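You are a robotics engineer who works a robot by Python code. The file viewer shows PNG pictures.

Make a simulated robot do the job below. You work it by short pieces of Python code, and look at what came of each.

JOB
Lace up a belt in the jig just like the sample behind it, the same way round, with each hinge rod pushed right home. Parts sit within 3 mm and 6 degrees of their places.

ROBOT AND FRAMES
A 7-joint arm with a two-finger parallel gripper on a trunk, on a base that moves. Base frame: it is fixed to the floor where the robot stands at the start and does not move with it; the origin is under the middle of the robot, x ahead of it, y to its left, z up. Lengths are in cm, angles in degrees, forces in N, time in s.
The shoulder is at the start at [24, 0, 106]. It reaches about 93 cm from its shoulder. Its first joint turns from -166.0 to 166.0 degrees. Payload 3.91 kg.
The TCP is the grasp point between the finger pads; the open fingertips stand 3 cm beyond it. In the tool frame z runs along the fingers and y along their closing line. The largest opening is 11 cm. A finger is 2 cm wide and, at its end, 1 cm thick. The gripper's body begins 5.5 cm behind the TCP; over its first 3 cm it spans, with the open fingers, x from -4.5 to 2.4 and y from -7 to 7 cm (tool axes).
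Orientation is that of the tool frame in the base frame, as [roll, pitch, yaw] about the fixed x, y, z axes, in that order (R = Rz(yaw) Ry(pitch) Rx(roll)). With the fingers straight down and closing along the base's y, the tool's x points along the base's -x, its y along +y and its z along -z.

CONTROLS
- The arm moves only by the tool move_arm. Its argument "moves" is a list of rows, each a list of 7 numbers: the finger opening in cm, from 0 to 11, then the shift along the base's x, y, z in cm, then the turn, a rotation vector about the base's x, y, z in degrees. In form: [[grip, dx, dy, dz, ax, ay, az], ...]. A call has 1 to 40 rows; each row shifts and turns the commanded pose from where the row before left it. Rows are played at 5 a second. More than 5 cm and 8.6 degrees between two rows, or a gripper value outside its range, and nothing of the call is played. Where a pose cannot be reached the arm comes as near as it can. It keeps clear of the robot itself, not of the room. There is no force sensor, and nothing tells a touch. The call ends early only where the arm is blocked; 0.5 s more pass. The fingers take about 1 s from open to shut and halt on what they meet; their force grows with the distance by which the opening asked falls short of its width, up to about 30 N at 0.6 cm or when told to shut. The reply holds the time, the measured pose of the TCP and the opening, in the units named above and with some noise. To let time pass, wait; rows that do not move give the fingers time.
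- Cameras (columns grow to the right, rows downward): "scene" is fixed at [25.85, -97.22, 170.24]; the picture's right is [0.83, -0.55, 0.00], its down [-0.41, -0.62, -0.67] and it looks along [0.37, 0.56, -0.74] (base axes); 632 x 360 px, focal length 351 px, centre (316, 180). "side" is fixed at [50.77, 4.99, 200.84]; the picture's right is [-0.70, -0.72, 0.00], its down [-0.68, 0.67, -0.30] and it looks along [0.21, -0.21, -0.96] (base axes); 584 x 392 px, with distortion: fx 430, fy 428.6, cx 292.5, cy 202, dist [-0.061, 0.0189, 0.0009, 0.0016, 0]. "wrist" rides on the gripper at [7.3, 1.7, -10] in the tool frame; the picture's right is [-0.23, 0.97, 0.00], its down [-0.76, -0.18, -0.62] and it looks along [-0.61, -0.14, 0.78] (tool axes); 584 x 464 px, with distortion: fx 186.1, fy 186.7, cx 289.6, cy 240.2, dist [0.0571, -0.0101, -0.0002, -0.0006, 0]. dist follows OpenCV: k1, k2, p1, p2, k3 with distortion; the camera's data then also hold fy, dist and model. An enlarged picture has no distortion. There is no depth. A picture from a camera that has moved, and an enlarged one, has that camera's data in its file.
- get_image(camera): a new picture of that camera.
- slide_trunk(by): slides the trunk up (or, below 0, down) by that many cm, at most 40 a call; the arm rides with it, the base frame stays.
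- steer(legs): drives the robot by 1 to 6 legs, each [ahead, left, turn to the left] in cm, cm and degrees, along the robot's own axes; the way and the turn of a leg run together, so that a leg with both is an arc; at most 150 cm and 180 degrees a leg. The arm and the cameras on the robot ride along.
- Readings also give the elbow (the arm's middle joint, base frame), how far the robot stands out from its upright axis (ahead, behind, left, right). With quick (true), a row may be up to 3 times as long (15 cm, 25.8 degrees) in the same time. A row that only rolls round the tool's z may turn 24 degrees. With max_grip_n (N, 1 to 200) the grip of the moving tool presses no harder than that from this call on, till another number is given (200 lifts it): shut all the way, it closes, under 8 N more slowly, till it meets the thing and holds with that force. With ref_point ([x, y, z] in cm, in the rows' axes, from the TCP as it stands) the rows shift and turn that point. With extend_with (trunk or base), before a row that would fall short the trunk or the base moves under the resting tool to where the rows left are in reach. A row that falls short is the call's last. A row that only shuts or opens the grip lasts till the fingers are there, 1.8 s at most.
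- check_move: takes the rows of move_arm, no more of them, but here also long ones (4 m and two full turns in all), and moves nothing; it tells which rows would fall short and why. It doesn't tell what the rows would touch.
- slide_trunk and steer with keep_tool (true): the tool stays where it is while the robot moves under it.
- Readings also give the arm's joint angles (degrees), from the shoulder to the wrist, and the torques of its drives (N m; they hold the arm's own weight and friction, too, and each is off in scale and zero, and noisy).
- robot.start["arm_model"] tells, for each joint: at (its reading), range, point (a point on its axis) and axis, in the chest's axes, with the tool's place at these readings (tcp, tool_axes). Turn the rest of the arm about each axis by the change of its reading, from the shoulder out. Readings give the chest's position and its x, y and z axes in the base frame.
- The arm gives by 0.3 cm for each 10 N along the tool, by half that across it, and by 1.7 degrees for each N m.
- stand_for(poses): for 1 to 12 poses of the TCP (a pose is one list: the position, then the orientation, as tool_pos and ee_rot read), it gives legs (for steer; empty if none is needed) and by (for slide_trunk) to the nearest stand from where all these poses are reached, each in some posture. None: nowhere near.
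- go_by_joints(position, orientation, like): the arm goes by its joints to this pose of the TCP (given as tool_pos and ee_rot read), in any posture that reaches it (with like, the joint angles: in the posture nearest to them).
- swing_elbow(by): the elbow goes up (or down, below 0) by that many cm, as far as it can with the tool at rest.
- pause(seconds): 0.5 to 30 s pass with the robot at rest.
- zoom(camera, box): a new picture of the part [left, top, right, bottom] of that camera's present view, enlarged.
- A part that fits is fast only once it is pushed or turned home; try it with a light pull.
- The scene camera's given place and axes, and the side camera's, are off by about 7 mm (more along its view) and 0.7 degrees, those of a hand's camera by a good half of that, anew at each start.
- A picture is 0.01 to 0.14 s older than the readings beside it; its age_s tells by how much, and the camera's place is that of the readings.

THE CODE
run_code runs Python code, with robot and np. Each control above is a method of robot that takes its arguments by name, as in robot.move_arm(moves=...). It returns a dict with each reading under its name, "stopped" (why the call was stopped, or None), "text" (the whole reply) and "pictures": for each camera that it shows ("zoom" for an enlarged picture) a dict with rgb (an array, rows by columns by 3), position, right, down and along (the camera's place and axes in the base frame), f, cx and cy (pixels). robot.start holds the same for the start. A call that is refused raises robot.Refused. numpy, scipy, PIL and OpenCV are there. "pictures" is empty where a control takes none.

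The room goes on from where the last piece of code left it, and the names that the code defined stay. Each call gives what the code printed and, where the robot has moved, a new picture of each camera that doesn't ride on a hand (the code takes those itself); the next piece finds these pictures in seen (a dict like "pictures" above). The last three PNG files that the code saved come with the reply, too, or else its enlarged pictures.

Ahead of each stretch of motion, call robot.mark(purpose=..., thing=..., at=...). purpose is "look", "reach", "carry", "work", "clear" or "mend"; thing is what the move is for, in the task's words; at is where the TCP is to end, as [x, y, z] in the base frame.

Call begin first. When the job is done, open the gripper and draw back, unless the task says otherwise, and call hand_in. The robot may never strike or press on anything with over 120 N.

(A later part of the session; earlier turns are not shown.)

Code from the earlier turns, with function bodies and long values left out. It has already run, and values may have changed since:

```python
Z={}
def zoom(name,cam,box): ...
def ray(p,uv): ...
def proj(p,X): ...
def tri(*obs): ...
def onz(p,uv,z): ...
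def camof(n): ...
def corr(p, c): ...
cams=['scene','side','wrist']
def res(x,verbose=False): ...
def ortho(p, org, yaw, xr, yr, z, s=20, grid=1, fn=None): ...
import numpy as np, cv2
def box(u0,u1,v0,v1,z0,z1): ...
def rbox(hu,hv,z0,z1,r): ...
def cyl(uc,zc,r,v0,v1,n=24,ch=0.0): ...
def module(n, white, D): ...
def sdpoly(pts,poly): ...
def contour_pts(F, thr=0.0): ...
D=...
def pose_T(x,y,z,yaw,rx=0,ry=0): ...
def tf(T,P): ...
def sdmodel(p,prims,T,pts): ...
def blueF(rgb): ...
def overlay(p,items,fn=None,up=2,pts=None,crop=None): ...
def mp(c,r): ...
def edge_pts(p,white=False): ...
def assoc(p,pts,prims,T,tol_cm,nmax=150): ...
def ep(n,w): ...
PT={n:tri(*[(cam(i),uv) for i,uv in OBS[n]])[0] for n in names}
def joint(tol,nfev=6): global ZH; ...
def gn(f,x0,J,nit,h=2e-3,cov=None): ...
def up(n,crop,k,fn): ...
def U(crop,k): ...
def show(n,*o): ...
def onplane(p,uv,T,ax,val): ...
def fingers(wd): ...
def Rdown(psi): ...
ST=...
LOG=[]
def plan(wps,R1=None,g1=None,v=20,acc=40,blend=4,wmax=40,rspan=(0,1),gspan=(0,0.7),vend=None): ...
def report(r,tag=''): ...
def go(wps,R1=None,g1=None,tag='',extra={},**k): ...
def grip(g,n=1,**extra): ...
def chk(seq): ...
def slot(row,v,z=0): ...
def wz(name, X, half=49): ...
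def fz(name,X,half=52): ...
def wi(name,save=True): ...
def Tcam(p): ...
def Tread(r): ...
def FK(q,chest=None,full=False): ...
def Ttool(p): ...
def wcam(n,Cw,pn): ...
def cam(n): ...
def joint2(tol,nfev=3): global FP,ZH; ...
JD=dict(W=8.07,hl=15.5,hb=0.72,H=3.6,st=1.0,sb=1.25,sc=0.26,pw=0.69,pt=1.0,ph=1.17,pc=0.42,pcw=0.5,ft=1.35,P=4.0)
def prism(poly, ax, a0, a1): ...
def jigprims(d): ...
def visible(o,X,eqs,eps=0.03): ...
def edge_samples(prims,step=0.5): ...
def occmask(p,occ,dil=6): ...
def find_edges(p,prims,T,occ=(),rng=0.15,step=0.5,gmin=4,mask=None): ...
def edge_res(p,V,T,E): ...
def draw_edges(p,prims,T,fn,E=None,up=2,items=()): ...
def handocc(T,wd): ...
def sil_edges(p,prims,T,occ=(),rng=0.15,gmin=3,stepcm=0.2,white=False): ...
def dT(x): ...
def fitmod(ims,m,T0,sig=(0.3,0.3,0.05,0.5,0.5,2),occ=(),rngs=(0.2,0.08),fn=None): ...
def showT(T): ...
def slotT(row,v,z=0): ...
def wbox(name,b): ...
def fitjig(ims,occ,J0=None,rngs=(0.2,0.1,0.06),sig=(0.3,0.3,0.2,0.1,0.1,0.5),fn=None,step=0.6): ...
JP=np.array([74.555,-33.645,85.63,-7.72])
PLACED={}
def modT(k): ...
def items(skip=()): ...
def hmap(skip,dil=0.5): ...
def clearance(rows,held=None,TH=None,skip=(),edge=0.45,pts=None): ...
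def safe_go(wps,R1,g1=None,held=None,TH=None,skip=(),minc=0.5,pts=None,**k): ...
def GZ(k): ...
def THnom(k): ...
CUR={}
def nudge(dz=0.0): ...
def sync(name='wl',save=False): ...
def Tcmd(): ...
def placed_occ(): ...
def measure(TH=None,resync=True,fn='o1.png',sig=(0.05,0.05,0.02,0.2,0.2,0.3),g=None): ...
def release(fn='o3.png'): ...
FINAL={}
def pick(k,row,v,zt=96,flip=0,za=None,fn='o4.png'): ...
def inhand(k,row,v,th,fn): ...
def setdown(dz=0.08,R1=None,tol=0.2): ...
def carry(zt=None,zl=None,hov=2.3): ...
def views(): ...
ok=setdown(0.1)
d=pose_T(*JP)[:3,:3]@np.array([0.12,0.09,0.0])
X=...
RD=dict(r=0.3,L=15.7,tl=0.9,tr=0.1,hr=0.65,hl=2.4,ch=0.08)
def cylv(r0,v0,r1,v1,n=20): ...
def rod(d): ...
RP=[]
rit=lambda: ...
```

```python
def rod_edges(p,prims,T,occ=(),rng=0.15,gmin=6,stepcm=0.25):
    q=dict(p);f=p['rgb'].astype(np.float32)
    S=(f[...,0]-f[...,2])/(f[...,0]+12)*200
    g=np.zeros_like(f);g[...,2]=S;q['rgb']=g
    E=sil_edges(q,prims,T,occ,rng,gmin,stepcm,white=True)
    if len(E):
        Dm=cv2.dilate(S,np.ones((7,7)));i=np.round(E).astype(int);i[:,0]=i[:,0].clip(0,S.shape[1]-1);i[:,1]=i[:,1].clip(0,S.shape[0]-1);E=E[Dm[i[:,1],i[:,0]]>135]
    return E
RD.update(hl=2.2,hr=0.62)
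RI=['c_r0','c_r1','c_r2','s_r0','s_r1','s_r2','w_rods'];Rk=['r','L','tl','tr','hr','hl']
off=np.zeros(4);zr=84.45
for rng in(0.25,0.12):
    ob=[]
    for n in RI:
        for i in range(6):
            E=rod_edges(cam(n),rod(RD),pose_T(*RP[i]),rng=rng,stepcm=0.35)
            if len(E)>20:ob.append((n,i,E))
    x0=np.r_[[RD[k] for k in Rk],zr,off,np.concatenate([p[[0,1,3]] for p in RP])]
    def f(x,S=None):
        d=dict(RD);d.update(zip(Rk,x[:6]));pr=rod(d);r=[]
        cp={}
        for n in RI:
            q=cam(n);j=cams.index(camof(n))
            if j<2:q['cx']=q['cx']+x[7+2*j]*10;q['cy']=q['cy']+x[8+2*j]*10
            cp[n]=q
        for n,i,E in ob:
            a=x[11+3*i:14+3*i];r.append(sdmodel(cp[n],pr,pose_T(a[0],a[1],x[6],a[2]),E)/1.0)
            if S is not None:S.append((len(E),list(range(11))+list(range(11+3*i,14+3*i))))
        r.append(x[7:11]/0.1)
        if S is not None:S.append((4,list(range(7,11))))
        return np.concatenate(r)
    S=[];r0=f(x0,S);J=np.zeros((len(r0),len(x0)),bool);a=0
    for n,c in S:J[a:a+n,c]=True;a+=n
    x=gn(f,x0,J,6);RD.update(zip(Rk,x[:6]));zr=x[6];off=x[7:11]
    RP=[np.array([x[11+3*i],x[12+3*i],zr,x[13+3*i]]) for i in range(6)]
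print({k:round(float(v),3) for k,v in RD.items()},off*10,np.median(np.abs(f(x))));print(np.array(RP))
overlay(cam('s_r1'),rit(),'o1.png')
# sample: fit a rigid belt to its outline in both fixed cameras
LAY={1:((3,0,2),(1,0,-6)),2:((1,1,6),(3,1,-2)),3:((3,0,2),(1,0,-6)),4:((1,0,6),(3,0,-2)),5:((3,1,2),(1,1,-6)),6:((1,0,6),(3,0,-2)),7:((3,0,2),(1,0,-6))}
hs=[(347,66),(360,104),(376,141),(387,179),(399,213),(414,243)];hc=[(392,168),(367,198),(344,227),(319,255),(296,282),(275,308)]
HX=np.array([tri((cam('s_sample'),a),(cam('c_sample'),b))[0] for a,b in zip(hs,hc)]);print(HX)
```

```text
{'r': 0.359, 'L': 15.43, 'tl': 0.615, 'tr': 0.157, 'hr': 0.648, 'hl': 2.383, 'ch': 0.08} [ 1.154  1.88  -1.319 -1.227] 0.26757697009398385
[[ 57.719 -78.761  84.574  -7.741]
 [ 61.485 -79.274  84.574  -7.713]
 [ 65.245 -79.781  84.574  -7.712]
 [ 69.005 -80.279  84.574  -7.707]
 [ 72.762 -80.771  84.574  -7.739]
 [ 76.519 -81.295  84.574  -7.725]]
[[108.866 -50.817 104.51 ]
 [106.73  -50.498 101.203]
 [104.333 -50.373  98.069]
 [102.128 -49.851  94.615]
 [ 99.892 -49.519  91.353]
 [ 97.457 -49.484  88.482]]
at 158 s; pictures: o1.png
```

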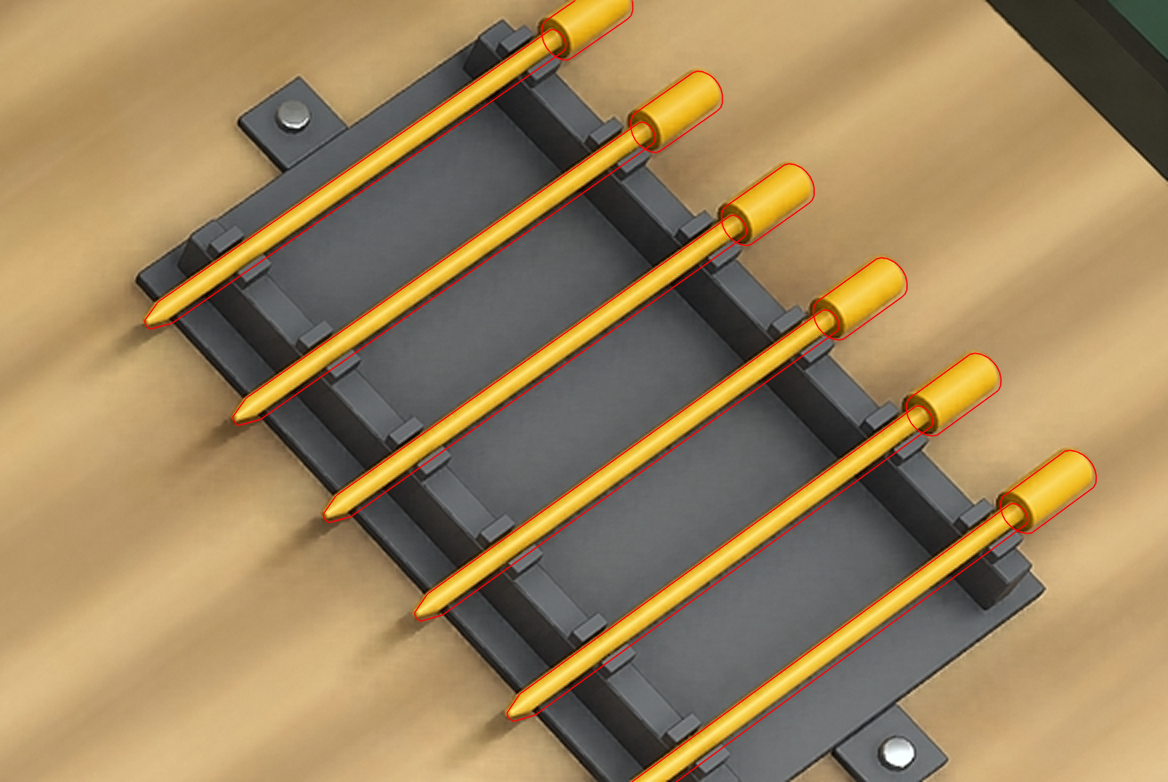

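```python
def rod_edges(p,prims,T,occ=(),rng=0.15,gmin=5,stepcm=0.25):
    q=dict(p);f=p['rgb'].astype(np.float32)
    S=f[...,0]-1.7*f[...,2]
    g=np.zeros_like(f);g[...,2]=S;q['rgb']=g
    E=sil_edges(q,prims,T,occ,rng,gmin,stepcm,white=True)
    if len(E):
        Dm=cv2.dilate((f[...,0]-f[...,2])/(f[...,0]+12)*200,np.ones((7,7)));i=np.round(E).astype(int);i[:,0]=i[:,0].clip(0,S.shape[1]-1);i[:,1]=i[:,1].clip(0,S.shape[0]-1);E=E[Dm[i[:,1],i[:,0]]>130]
    return E
for rng in(0.15,0.1):
    ob=[]
    for n in RI:
        for i in range(6):
            E=rod_edges(cam(n),rod(RD),pose_T(*RP[i]),rng=rng,stepcm=0.35)
            if len(E)>20:ob.append((n,i,E))
    x0=np.r_[[RD[k] for k in Rk],zr,off,np.concatenate([p[[0,1,3]] for p in RP])]
    S=[];r0=f(x0,S);J=np.zeros((len(r0),len(x0)),bool);a=0
    for n,c in S:J[a:a+n,c]=True;a+=n
    x=gn(f,x0,J,6);RD.update(zip(Rk,x[:6]));zr=x[6];off=x[7:11]
    RP=[np.array([x[11+3*i],x[12+3*i],zr,x[13+3*i]]) for i in range(6)]
print({k:round(float(v),3) for k,v in RD.items()},off*10,np.median(np.abs(f(x))));print(np.array(RP))
overlay(cam('s_r1'),rit(),'o1.png')
uu=HX[0]-HX[5];uu/=np.linalg.norm(uu);vv=np.array([-np.sin(np.radians(-7.7)),np.cos(np.radians(-7.7)),0]);uu-=vv*(uu@vv);uu/=np.linalg.norm(uu)
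TSa=np.eye(4);TSa[:3,:3]=np.stack([uu,vv,np.cross(uu,vv)],1);TSa[:3,3]=HX.mean(0)+vv*9.1
belt=[tf(pose_T((r-4)*4,v,0,0),P) for r in LAY for n,w,v in LAY[r] for P in module(n,w,D)]
bb=[tf(pose_T((r-4)*4,v,0,0),P) for r in LAY for n,w,v in LAY[r] if not w for P in module(n,w,D)]
SI=['s_sample_top','s_sample_mid','s_sample_bot','c_sample'];xx=np.zeros(6)
for rng in(0.4,0.2,0.1):
    o=[(cam(n),sil_edges(cam(n),belt,TSa@dT(xx),rng=rng,stepcm=0.4)) for n in SI]
    xx=gn(lambda y:np.concatenate([sdmodel(p,belt,TSa@dT(y),q) for p,q in o]),xx,None,4)
TSa=TSa@dT(xx);print(xx)
heads=[tf(pose_T(u,-7.9,0,0),rod(RD)[1]) for u in(-10,-6,-2,2,6,10)]
overlay(cam('s_sample_mid'),[(belt+heads,TSa)],'o2.png');overlay(cam('c_sample'),[(belt+heads,TSa)],'o3.png',up=3,crop=(150,40,450,340));
```

```text
{'r': 0.293, 'L': 15.398, 'tl': 0.487, 'tr': 0.163, 'hr': 0.616, 'hl': 2.359, 'ch': 0.08} [ 1.004  1.544 -1.417 -0.861] 0.2639194838575918
[[ 57.72  -78.797  84.592  -7.733]
 [ 61.48  -79.288  84.592  -7.748]
 [ 65.238 -79.8    84.592  -7.753]
 [ 68.998 -80.294  84.592  -7.749]
 [ 72.755 -80.819  84.592  -7.759]
 [ 76.512 -81.312  84.592  -7.768]]
[-0.1    0.277 -0.364  0.146 -0.657 -0.017]
at 158 s; pictures: o1.png, o2.png, o3.png
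```

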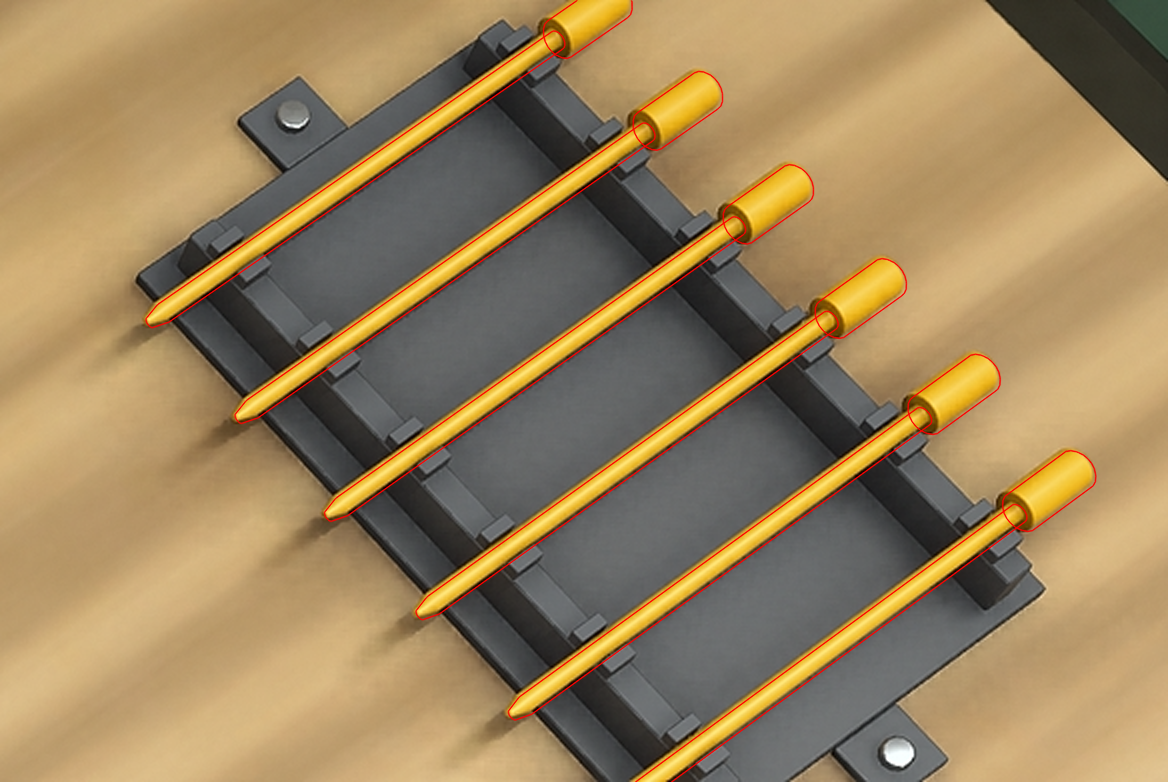

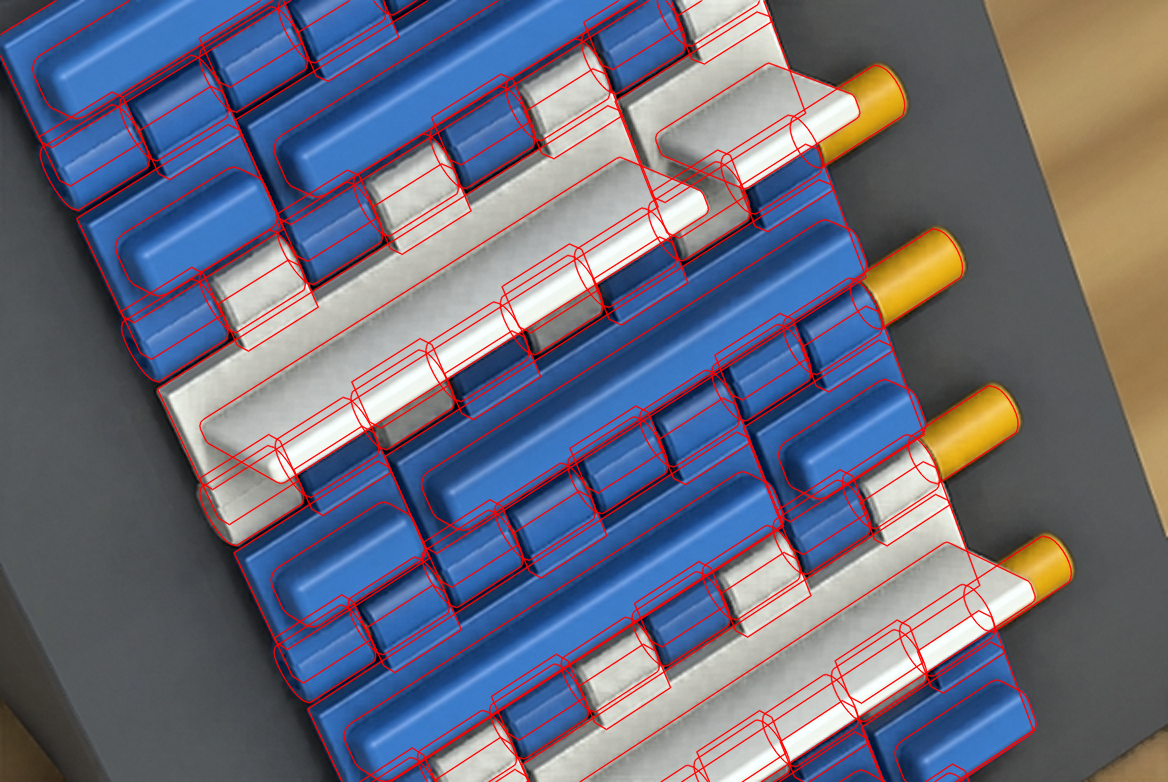

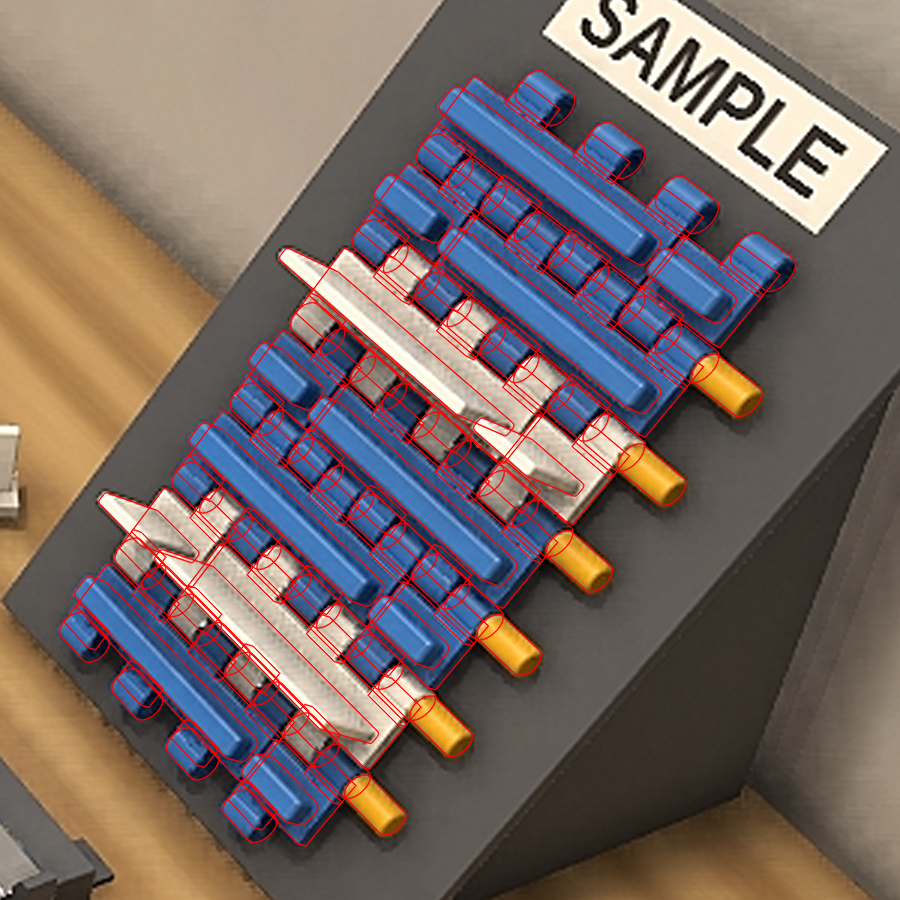

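```python
ST['p']=ST['p']+[-0.07,-0.05,0.0]
GV=-(RD['hl']+0.05)   # finger centre along the rod, from the head's shoulder
GH=2.25               # TCP above the rod's axis
def rodgrasp(i): return tf(pose_T(*RP[i]),[0,GV,GH])[0]
tg=rodgrasp(5);sh=np.array([-10,-42,0.]);print(tg)
for i in range(6):
    chk([(ST['p']+[0,0,6],262.3),(rodgrasp(i)-sh+[0,0,4],262.3),(rodgrasp(i)-sh,262.3),(tf(pose_T(*JP),[-10+4*i,-27,GH])[0]-sh,262.3),(tf(pose_T(*JP),[-10+4*i,-10,GH])[0]-sh,262.3)])
robot.mark(purpose='reach',thing='hinge rod for rows 6 and 7',at=list(map(float,tg)))
p0=ST['p'];q=tg-sh
go([[p0[0],p0[1],92.5],[q[0],q[1],94.5]],blend=1.5,v=12,acc=30)
r=robot.steer(legs=[[-10,-42,0]]);print(r['text']);ST['last']=r;LOG.append((None,None,r))
T=sync('w8',True);print(showT(T))
```

```text
[ 76.186 -83.699  86.842]
every row is in reach
every row is in reach
every row is in reach
every row is in reach
every row is in reach
every row is in reach
 t=158.8 pos [ 86.1  -41.79  94.48] err [-0.086 -0.091 -0.02 ] roterr [-0.09  0.11  0.02] grip 2.38 J [5.1, 105.1, 94.4, 79.4, 74.1, 88.6, 14.2] tq [0.02, 20.38, -8.61, -2.12, 0.0, -0.07, -0.06]  
clock: 162.7
tool_pos: [76.25, -84.23, 94.39]
ee_rot: [180.0, -0.1, -97.8]
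gripper_width: 2.38
joint angles: [5.1, 105.1, 94.5, 79.4, 74.2, 88.5, 14.1]
joint torques: [-0.28, 20.2, -8.85, -2.14, -0.02, -0.14, -0.09]
elbow: [68.88, -48.96, 114.95]
trunk travel left (down, up): [-57.3, 11.0]
robot x, y, heading: [10.6, -42.32, 0.1]
stands out: [71.5, 34.0, 34.0, 51.8]
chest position: [24.61, -42.19, 105.79]
chest axes: [[1.0, 0.0018, 0.0001], [-0.0018, 1.0, -0.0003], [-0.0001, 0.0003, 1.0]]
  camera says off [ -9.867 -42.383  -0.159] rot [0.08 0.19 0.05]
[ 76.319 -84.082  94.341 179.802   0.05  -97.666]
at 163 s; pictures: scene, side, w.png
```

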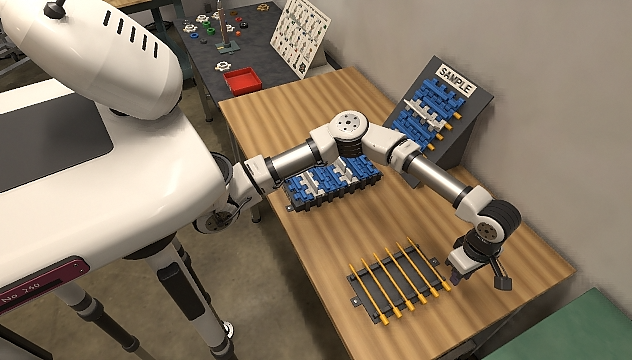

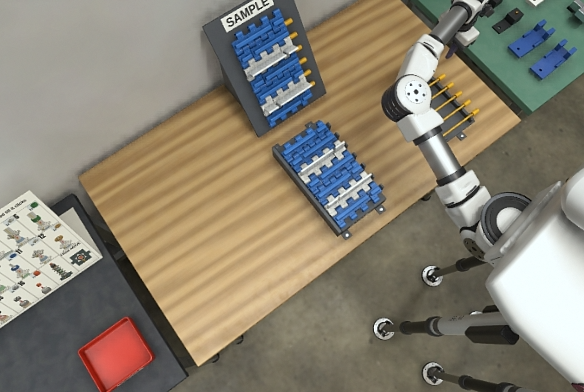

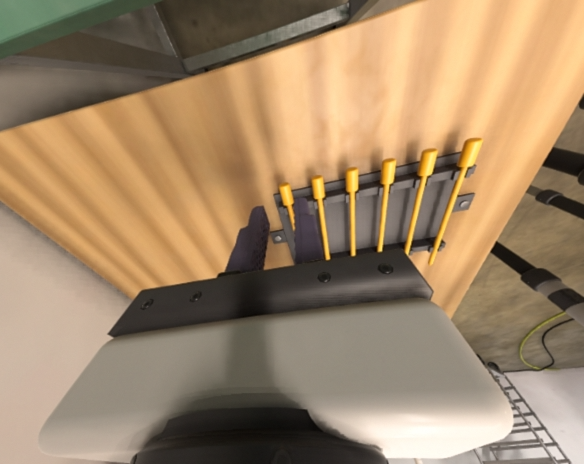

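```python
for k in PLACED:print(k,FINAL.get(k))
fz('s8',pose_T(*JP)[:3,3],85)
overlay(cam('s8'),[([tf(pose_T((r-4)*4,v,0,0),P) for r in LAY for n,w,v in LAY[r] for P in module(n,w,D)],pose_T(*JP))],'o1.png')
wbox('w8_a',(255,150,385,255));wbox('w8_b',(360,120,510,275))
def fitrods(ims,idx,occ,rngs=(0.4,0.2,0.1),sig=(0.5,0.5,0.5,0.2,0.2,0.3),fn=None):
    T0=pose_T(*RP[idx[-1]]);Ti=np.linalg.inv(T0);pr={i:[tf(Ti@pose_T(*RP[i]),P) for P in rod(RD)] for i in idx};x=np.zeros(6)
    for rng in rngs:
        ob=[(cam(n),i,rod_edges(cam(n),pr[i],T0@dT(x),occ,rng)) for n in ims for i in idx];ob=[o for o in ob if len(o[2])>5]
        f=lambda x:np.r_[np.concatenate([sdmodel(p,pr[i],T0@dT(x),q)/1.5 for p,i,q in ob]),x/np.array(sig)]
        x=gn(f,x,None,6)
    print('  rods',x,len(f(x)),np.median(np.abs(f(x)))*1.5)
    if fn:overlay(cam(ims[0]),[(pr[i],T0@dT(x)) for i in idx],fn)
    return T0@dT(x)@Ti
Cw=fitrods(['w8_a','w8_b'],list(range(6)),[handocc(T,2.4)],fn='o2.png')
print(showT(np.linalg.inv(Cw)@T))
```

```text
L3 None
S1 [-0.003 -0.046  0.023 -0.39  -0.068  0.039]
WL1 [ 0.008  0.145  0.088 -1.245  0.146 -0.432]
WS1 [ 0.017 -0.027  0.118 -0.098  0.142  0.301]
L1 [ 0.061  0.034 -0.005  0.133  0.259  0.091]
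S3 [-0.012  0.042  0.094 -0.024  0.546 -0.019]
L2 [ 0.01  -0.067  0.064 -0.296 -0.06   0.038]
S2 [ 0.032  0.013  0.094  0.068  0.302 -0.062]
WL2 [ 0.051  0.072 -0.009 -0.283  0.501  0.118]
WS2 [-0.085 -0.056  0.15  -0.186 -0.144 -0.587]
L5 [ 0.009  0.125  0.03  -0.387  0.258  0.048]
S5 [ 0.084  0.047 -0.08   0.233  0.146 -0.077]
L4 [ 0.023  0.076 -0.093 -0.633  0.118 -0.089]
S4 [-0.019  0.004  0.104 -0.032  0.261 -0.183]
  rods [ 0.175  0.003 -0.157  0.109  0.043  0.023] 607 0.37589912156573746
[ 76.14  -84.041  94.503 179.844  -0.059 -97.689]
at 163 s; pictures: o1.png, o2.png
```

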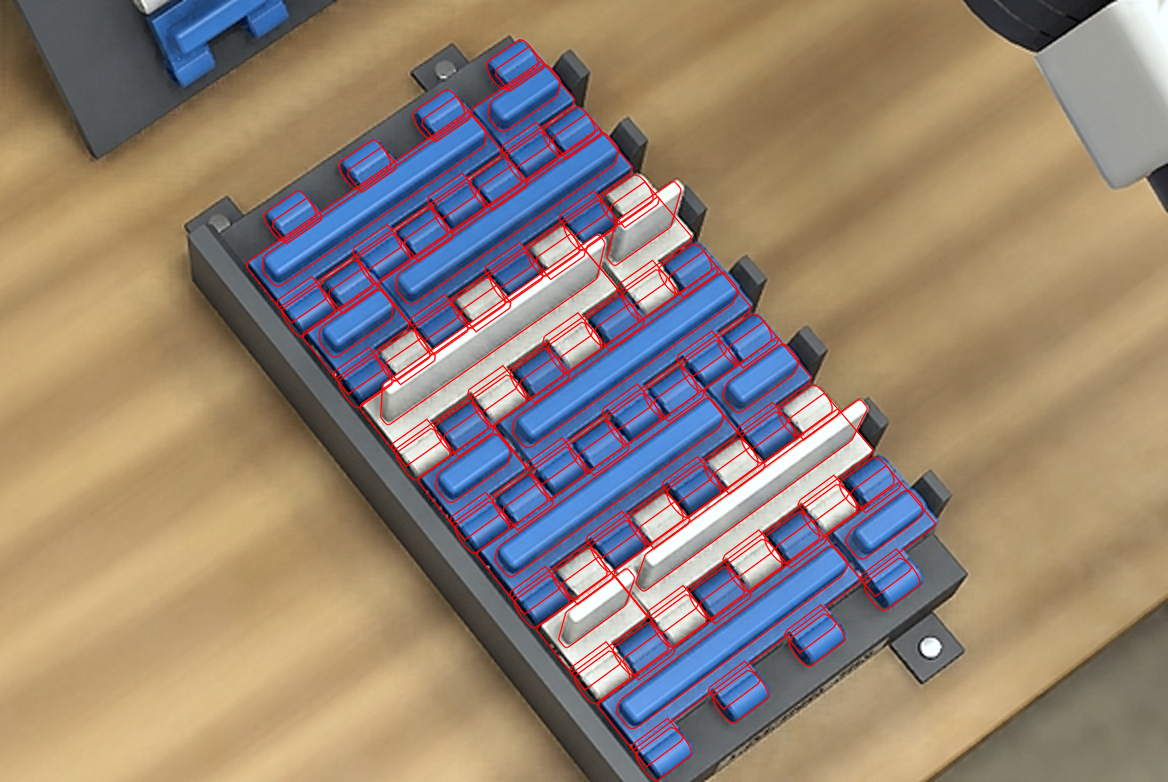

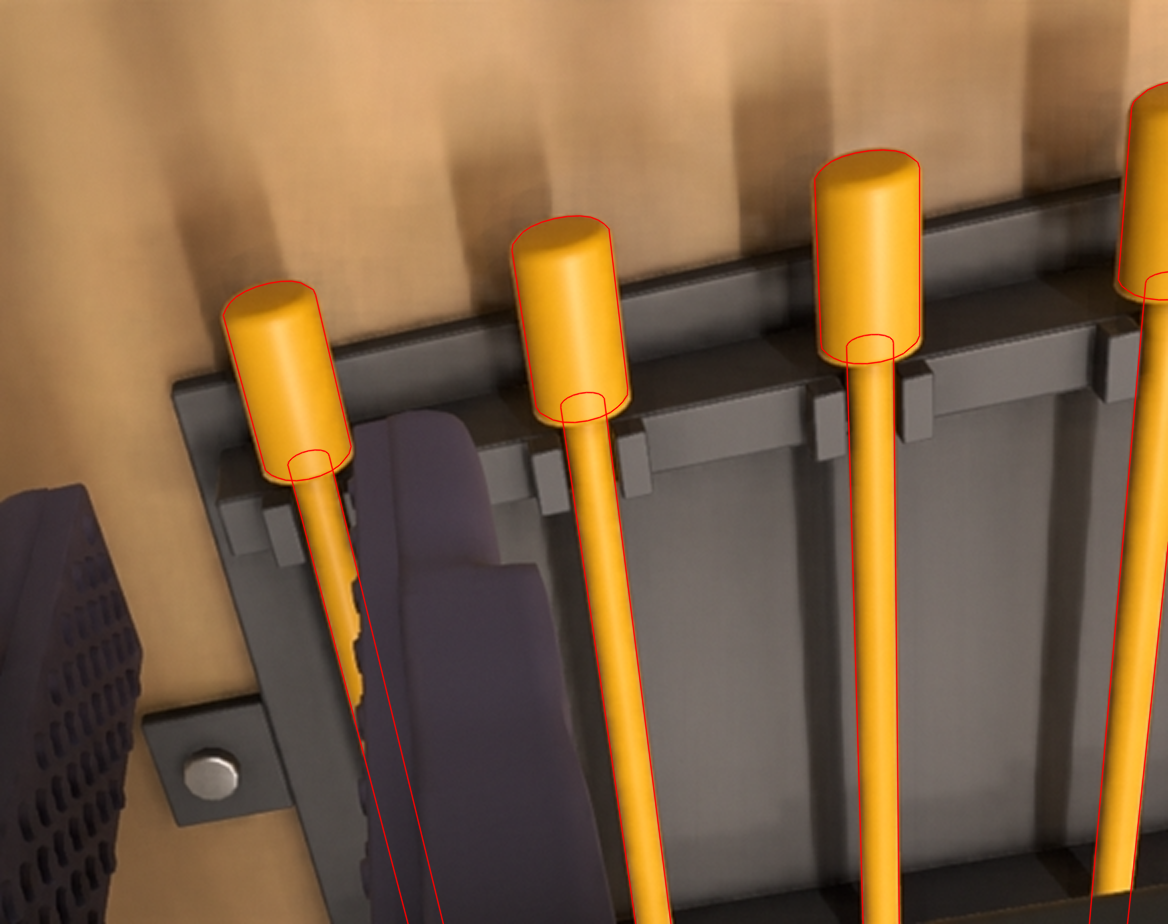

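```python
for p in RP:p[:3]+=[0.14,-0.10,-0.14]
ST['p']=np.array([76.28,-84.14,94.36]);GV=-2.45
Rn=Rdown(JP[3]+270);tg=rodgrasp(5)
go([tg+[0,0,4],tg],Rn,v=8,acc=15,blend=2,rspan=(0,0.5))
TRn=np.linalg.inv(pose_T(0,GV,GH,270,180,0))
def rodhand(TR0,fn=None,g=1.15,sig=(0.1,0.3,0.08,0.3,0.01,0.3),rngs=(0.3,0.1)):
    T=sync('wq');wbox('wq_m',(225,175,335,275));x=np.zeros(6);pr=rod(RD);p=cam('wq_m');occ=[handocc(T,g+0.15)]
    for rng in rngs:
        E=rod_edges(p,pr,T@TR0@dT(x),occ,rng,stepcm=0.06)
        x=gn(lambda y:np.r_[sdmodel(p,pr,T@TR0@dT(y),E)/2,y/np.array(sig)],x,None,6)
    print('  rod in hand',showT(np.linalg.inv(TRn)@TR0@dT(x)),len(E))
    if fn:overlay(p,[(pr,T@TR0@dT(x))],fn,pts=E)
    return TR0@dT(x)
TR=rodhand(TRn,'o1.png',2.4)
```

```text
t=165.2 pos [ 76.48 -83.84  86.79] err [ 0.16  -0.001  0.088] roterr [-0.1   0.01 -0.08] grip 2.38 J [4.5, 99.7, 99.1, 81.9, 78.9, 82.6, 13.0] tq [-0.15, 20.21, -9.03, -2.24, -0.05, -0.01, -0.04]  
  camera says off [ 0.243  0.222 -0.024] rot [ 0.01  0.06 -0.04]
  rod in hand [-0.106 -0.203  0.174 -0.013  0.     0.169] 119
at 165 s; pictures: scene, side, o1.png
```

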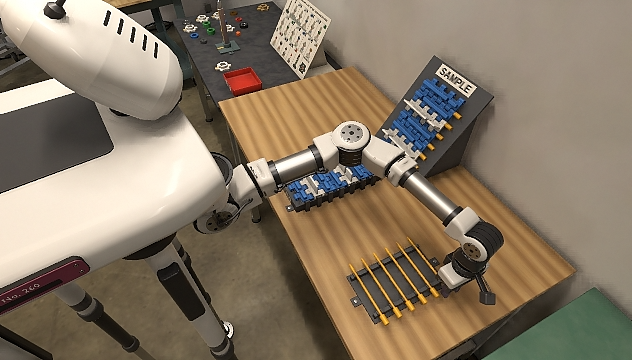

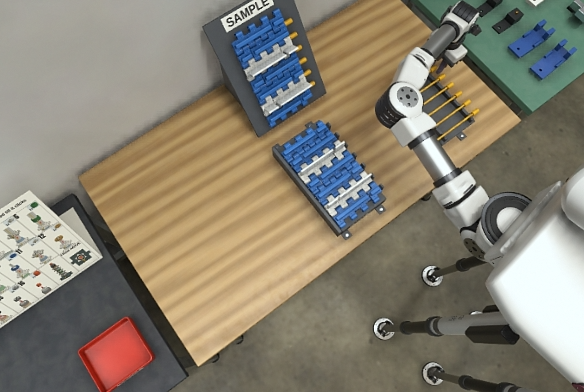

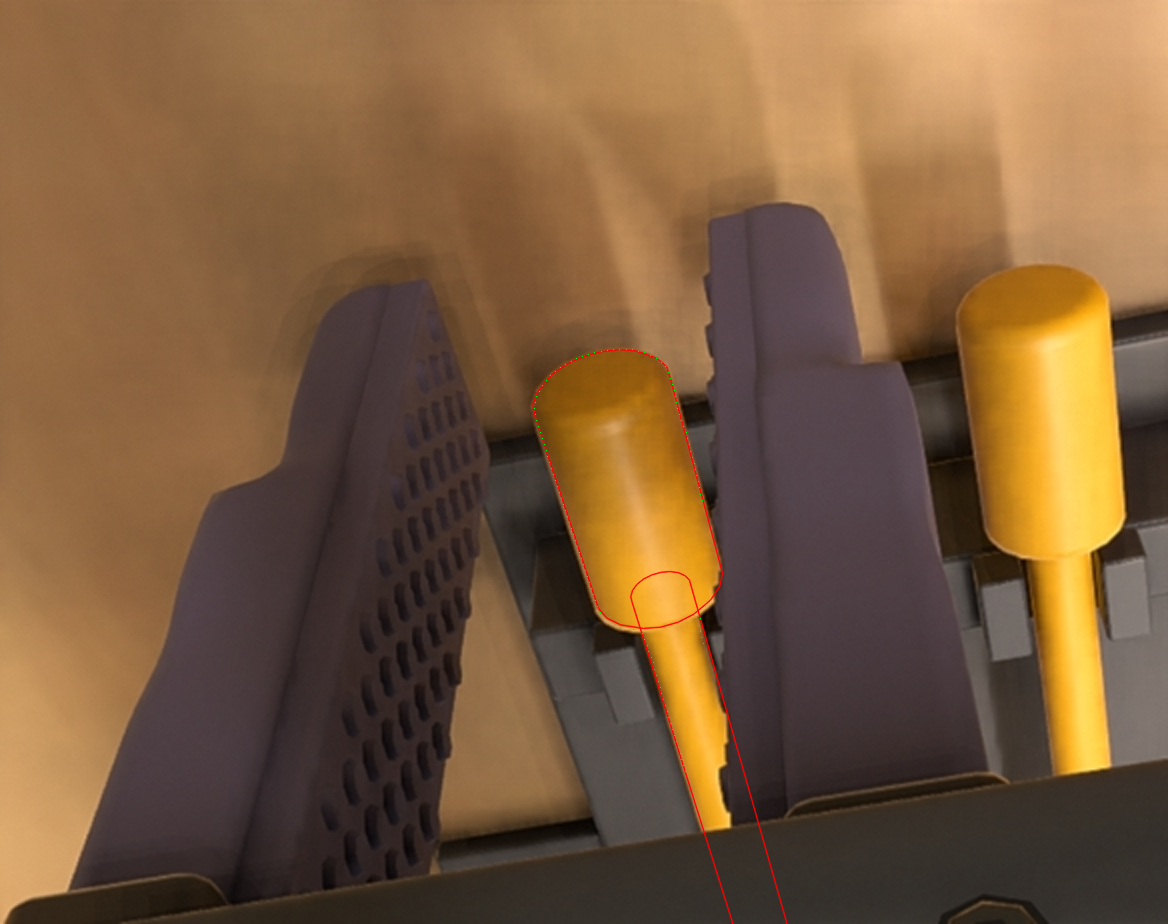

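```python
T=Ttool(Z['wq']);wbox('w9_a',(255,180,385,280));wbox('w9_b',(370,140,540,275))
Cw=fitrods(['w9_a','w9_b'],list(range(6)),[handocc(T,2.4)],rngs=(0.3,0.15,0.08),fn='o1.png')
print(showT(np.linalg.inv(TRn)@np.linalg.inv(T)@Cw@pose_T(*RP[5])))
fz('c9',tg-[0,0,2],30);overlay(cam('c9'),[],'o2.png');
```

```text
rods [ 0.147  0.167 -0.033  0.069 -0.17  -0.063] 303 0.5446085650377199
[-0.061 -0.085 -0.01   0.066 -0.23  -0.075]
at 165 s; pictures: o1.png, o2.png
```

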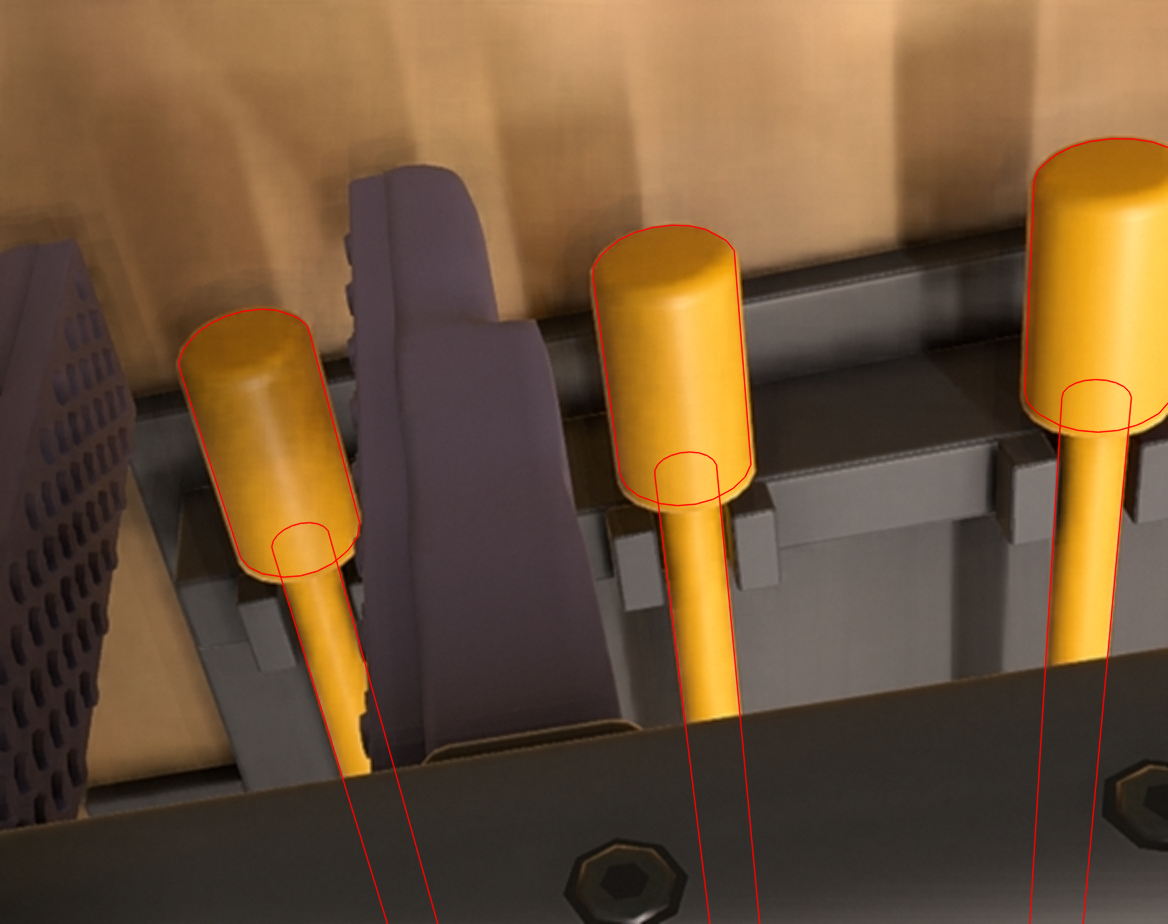

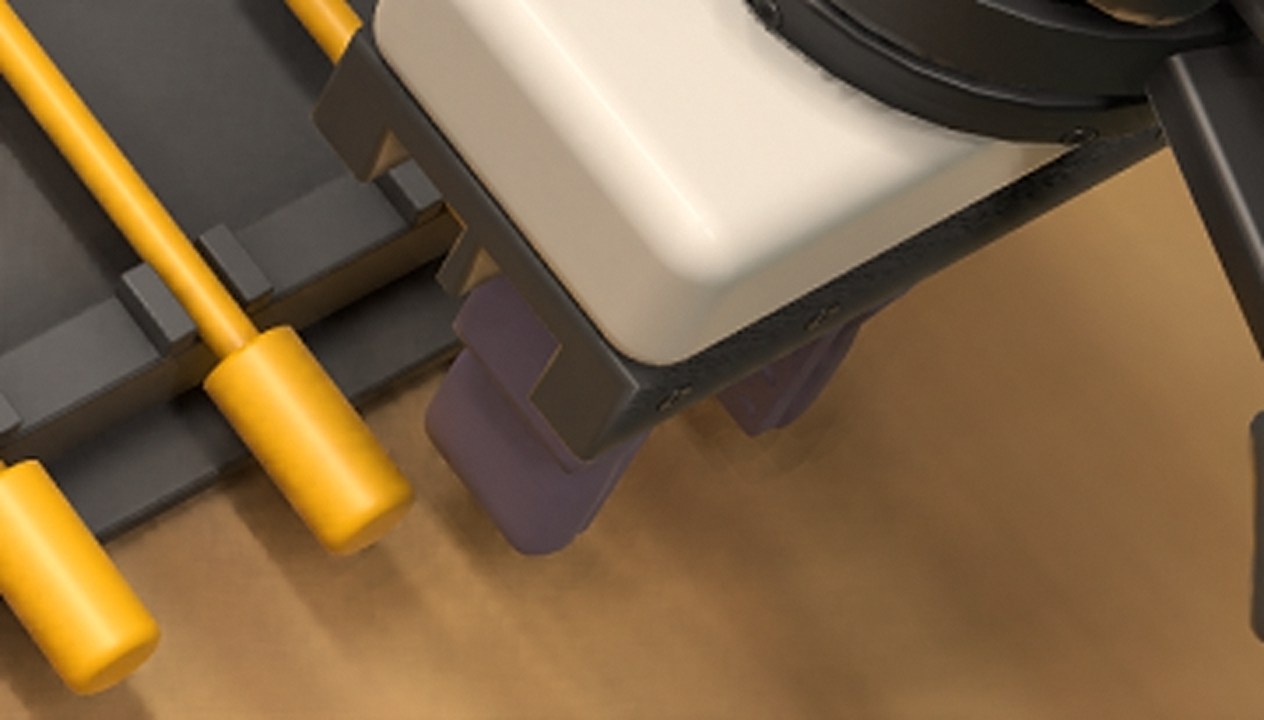

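```python
ST['p']=ST['p']+pose_T(*JP)[:3,:3]@[0.06,0.085,0.0]
grip(0)
TR=TRn@pose_T(0,-0.06,0,0)
TR=rodhand(TR,'o1.png',1.15,sig=(0.05,0.2,0.01,0.3,0.01,0.3))
def J2B(u,v,z):return tf(pose_T(*JP),[u,v,z])[0]
def rod_to(u,vtip,z=0):
    # TCP that puts the rod's tip at (u, vtip, z) in the jig's frame
    return J2B(u,vtip-RD['L'],z)-Rn.apply(TR[:3,3])
HZ=0.0
def rodcarry(h,vtip=-9.4):
    u=-10+4*h;p0=ST['p'];e=rod_to(u,vtip,HZ)
    robot.mark(purpose='carry',thing='hinge rod for rows %d and %d'%(h+1,h+2),at=list(map(float,e)))
    a=rod_to(u,vtip-8,HZ+0.9);b=rod_to(u,vtip-3.5,HZ)
    go([p0+[0,0,2.3],a,b,e],Rn,v=12,acc=18,blend=[1.3,2,1.5])
rodcarry(5)
def tipviews(h,v=-10):
    X=J2B(-10+4*h,v,0);fz('ct',X,45);fz('st',X,42)
tipviews(5)
Tc=Tcmd()
draw_edges(cam('ct'),jigprims(JD),pose_T(*JP),'o2.png',items=[(rod(RD),Tc@TR)]);draw_edges(cam('st'),jigprims(JD),pose_T(*JP),'o3.png',items=[(rod(RD),Tc@TR)])
```

```text
grip t=166.4 pos [ 76.48 -83.84  86.78] err [ 0.089 -0.077  0.078] roterr [-0.1   0.01 -0.08] grip 1.12 J [4.5, 99.7, 99.1, 81.9, 78.9, 82.6, 13.0] tq [-0.41, 20.68, -8.83, -1.85, 0.0, -0.05, -0.08]  
  camera says off [ 0.181  0.145 -0.034] rot [ 0.01  0.07 -0.04]
  rod in hand [-0.006 -0.104  0.     0.013 -0.     0.003] 29
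 t=169.5 pos [ 80.85 -62.    87.79] err [ 0.026 -0.113 -0.09 ] roterr [-0.2   0.03  0.02] grip 1.12 J [-28.0, 102.6, 96.4, 102.9, 78.9, 81.1, 24.5] tq [0.24, 17.94, -9.13, -1.84, -0.06, 0.04, -0.09]
at 170 s; pictures: scene, side, o1.png, o2.png, o3.png
```

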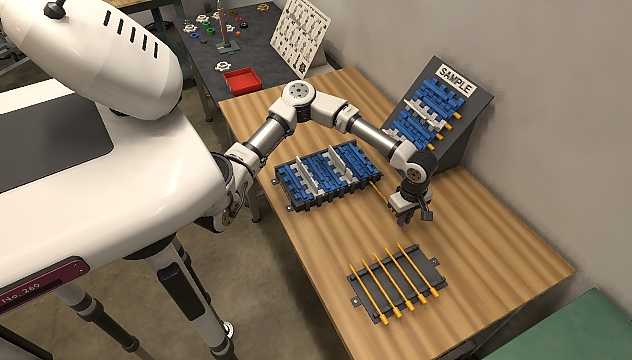

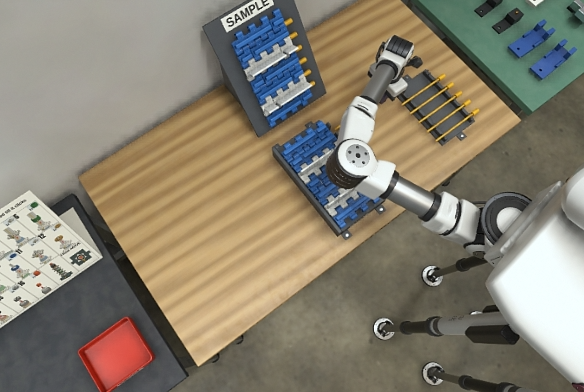

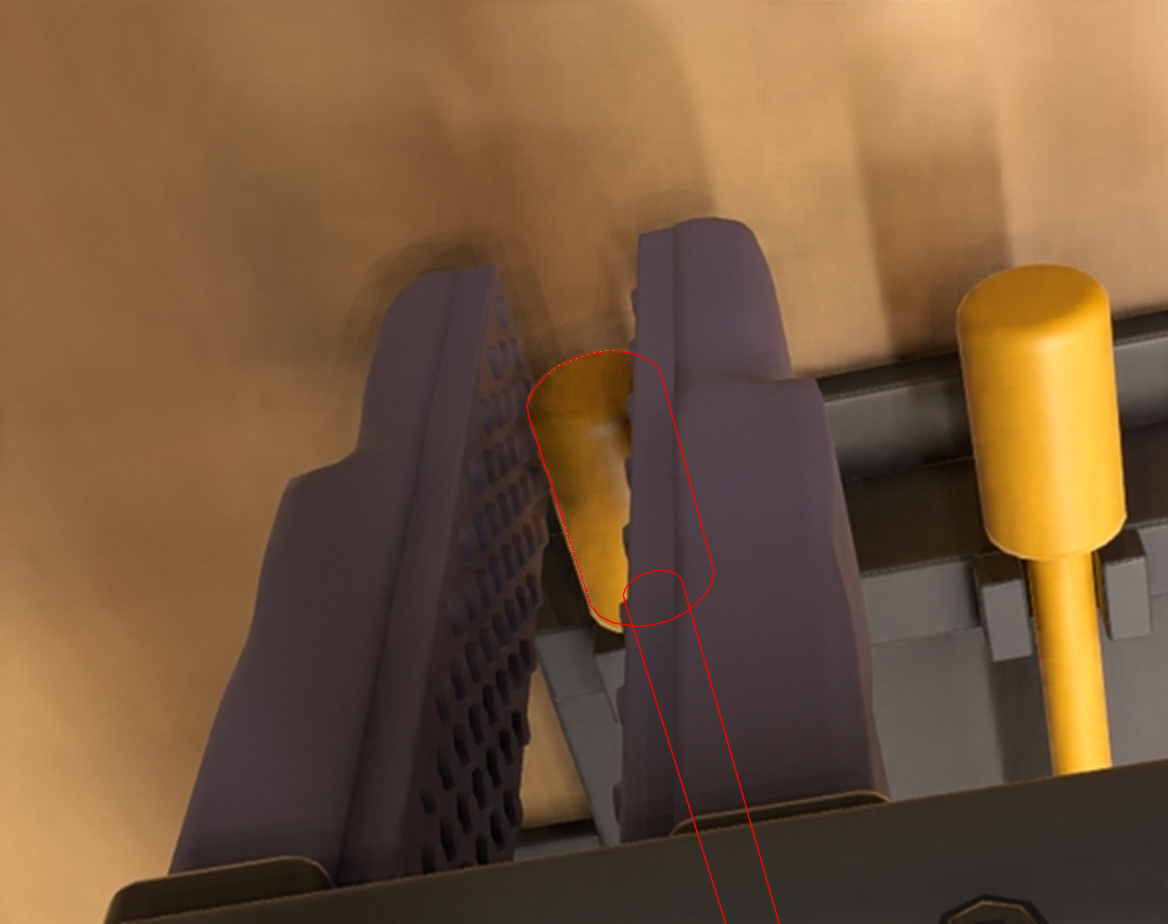

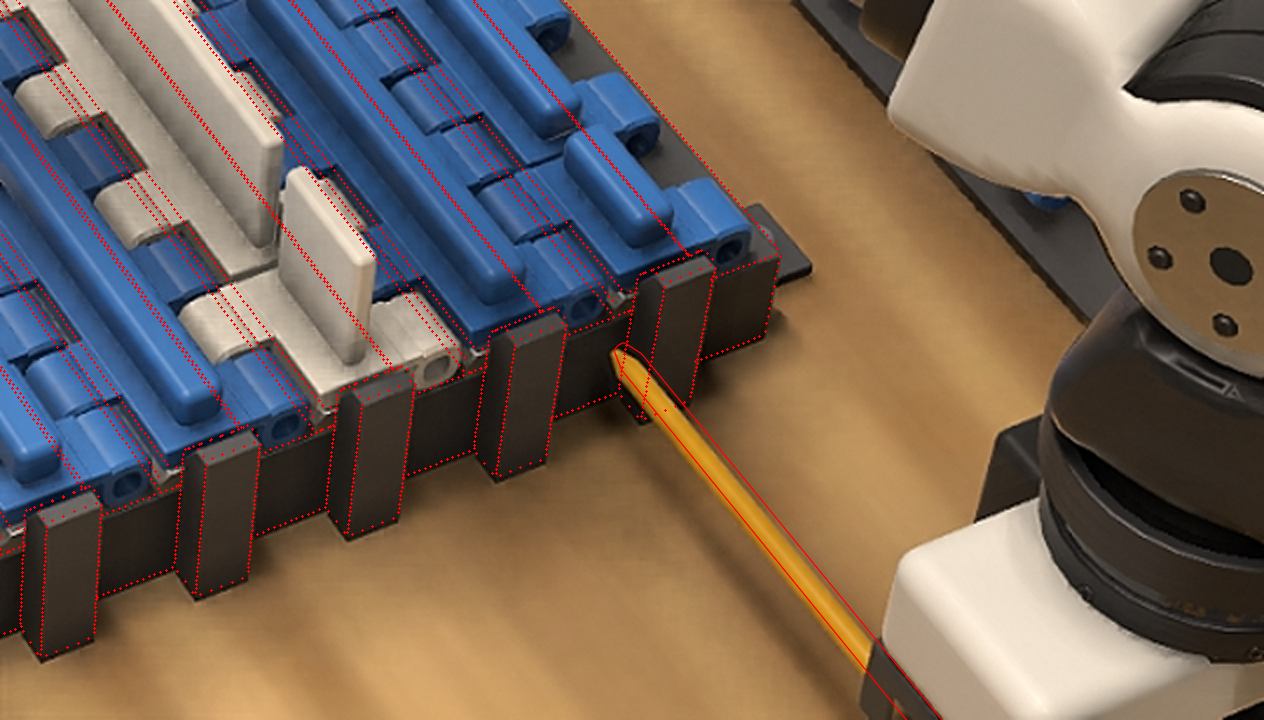

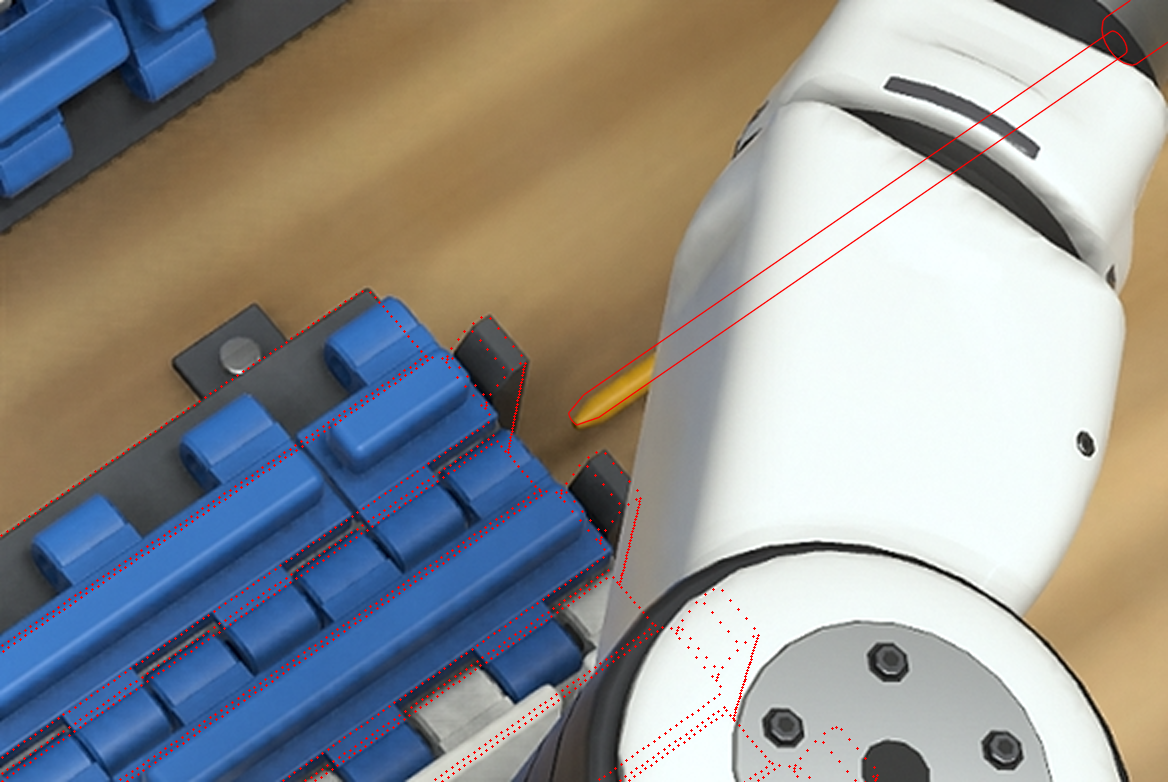

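```python
TJc=fitjig(['c_jig_a','c_jig_b'],[],rngs=(0.15,0.08),sig=(0.1,0.1,0.05,0.05,0.05,0.1))
TJs=fitjig(['s_jig_a','s1_jig1'],[],rngs=(0.15,0.08),sig=(0.1,0.1,0.05,0.05,0.05,0.1))
def relrod(x):  # x: tip u,v,z, yaw, pitch (tip up +)
    return pose_T(x[0],x[1],x[2],x[3],x[4],0)@pose_T(0,-RD['L'],0,0)
def fittip(x0,ims=('ct','st'),sig=(0.3,0.15,0.3,0.4,0.4),fn=('o2.png','o3.png'),rngs=(0.35,0.15,0.08),holes=True):
    x0=np.array(x0,float);x=x0.copy();pr=rod(RD)[:1];TT={'c':TJc,'s':TJs}
    for rng in rngs:
        ob=[(cam(n),TT[n[0]],rod_edges(cam(n),pr,TT[n[0]]@relrod(x),(),rng,stepcm=0.08)) for n in ims]
        ob2=[o for o in ob if len(o[2])>4];cov=[]
        x=gn(lambda y:np.r_[np.concatenate([sdmodel(p,pr,Tq@relrod(y),E)/1.2 for p,Tq,E in ob2]),(y-x0)/np.array(sig)],x,None,8,cov=cov)
    print('  tip',x,'sd',np.sqrt(np.diag(cov[0])),[len(o[2]) for o in ob])
    for (p,Tq,E),g in zip(ob,fn):
        hl=[cylv(0.39,-7.85,0.39,-7.84)+[u,0,0] for u in(-10,-6,-2,2,6,10,14)]
        c=proj(p,tf(Tq,x[:3]))[0].astype(int);x1=max(0,c[0]-140);y1=max(0,c[1]-90)
        if g:overlay(p,[(pr,Tq@relrod(x)),(hl,Tq)],g,up=4,pts=E,crop=(x1,y1,x1+280,y1+200))
    return x
tip=fittip([10,-9.4,0,0,0])
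```

```text
jig [-0.1   -0.14   0.006  0.21   0.091  0.05 ] n 2359 med px 0.23
  jig [-0.053 -0.035  0.017 -0.171  0.096  0.01 ] n 1671 med px 0.41
  tip [ 9.896 -9.417  0.02   0.379 -0.169] sd [0.019 0.028 0.038 0.235 0.366] [136, 33]
at 170 s; pictures: o2.png, o3.png
```

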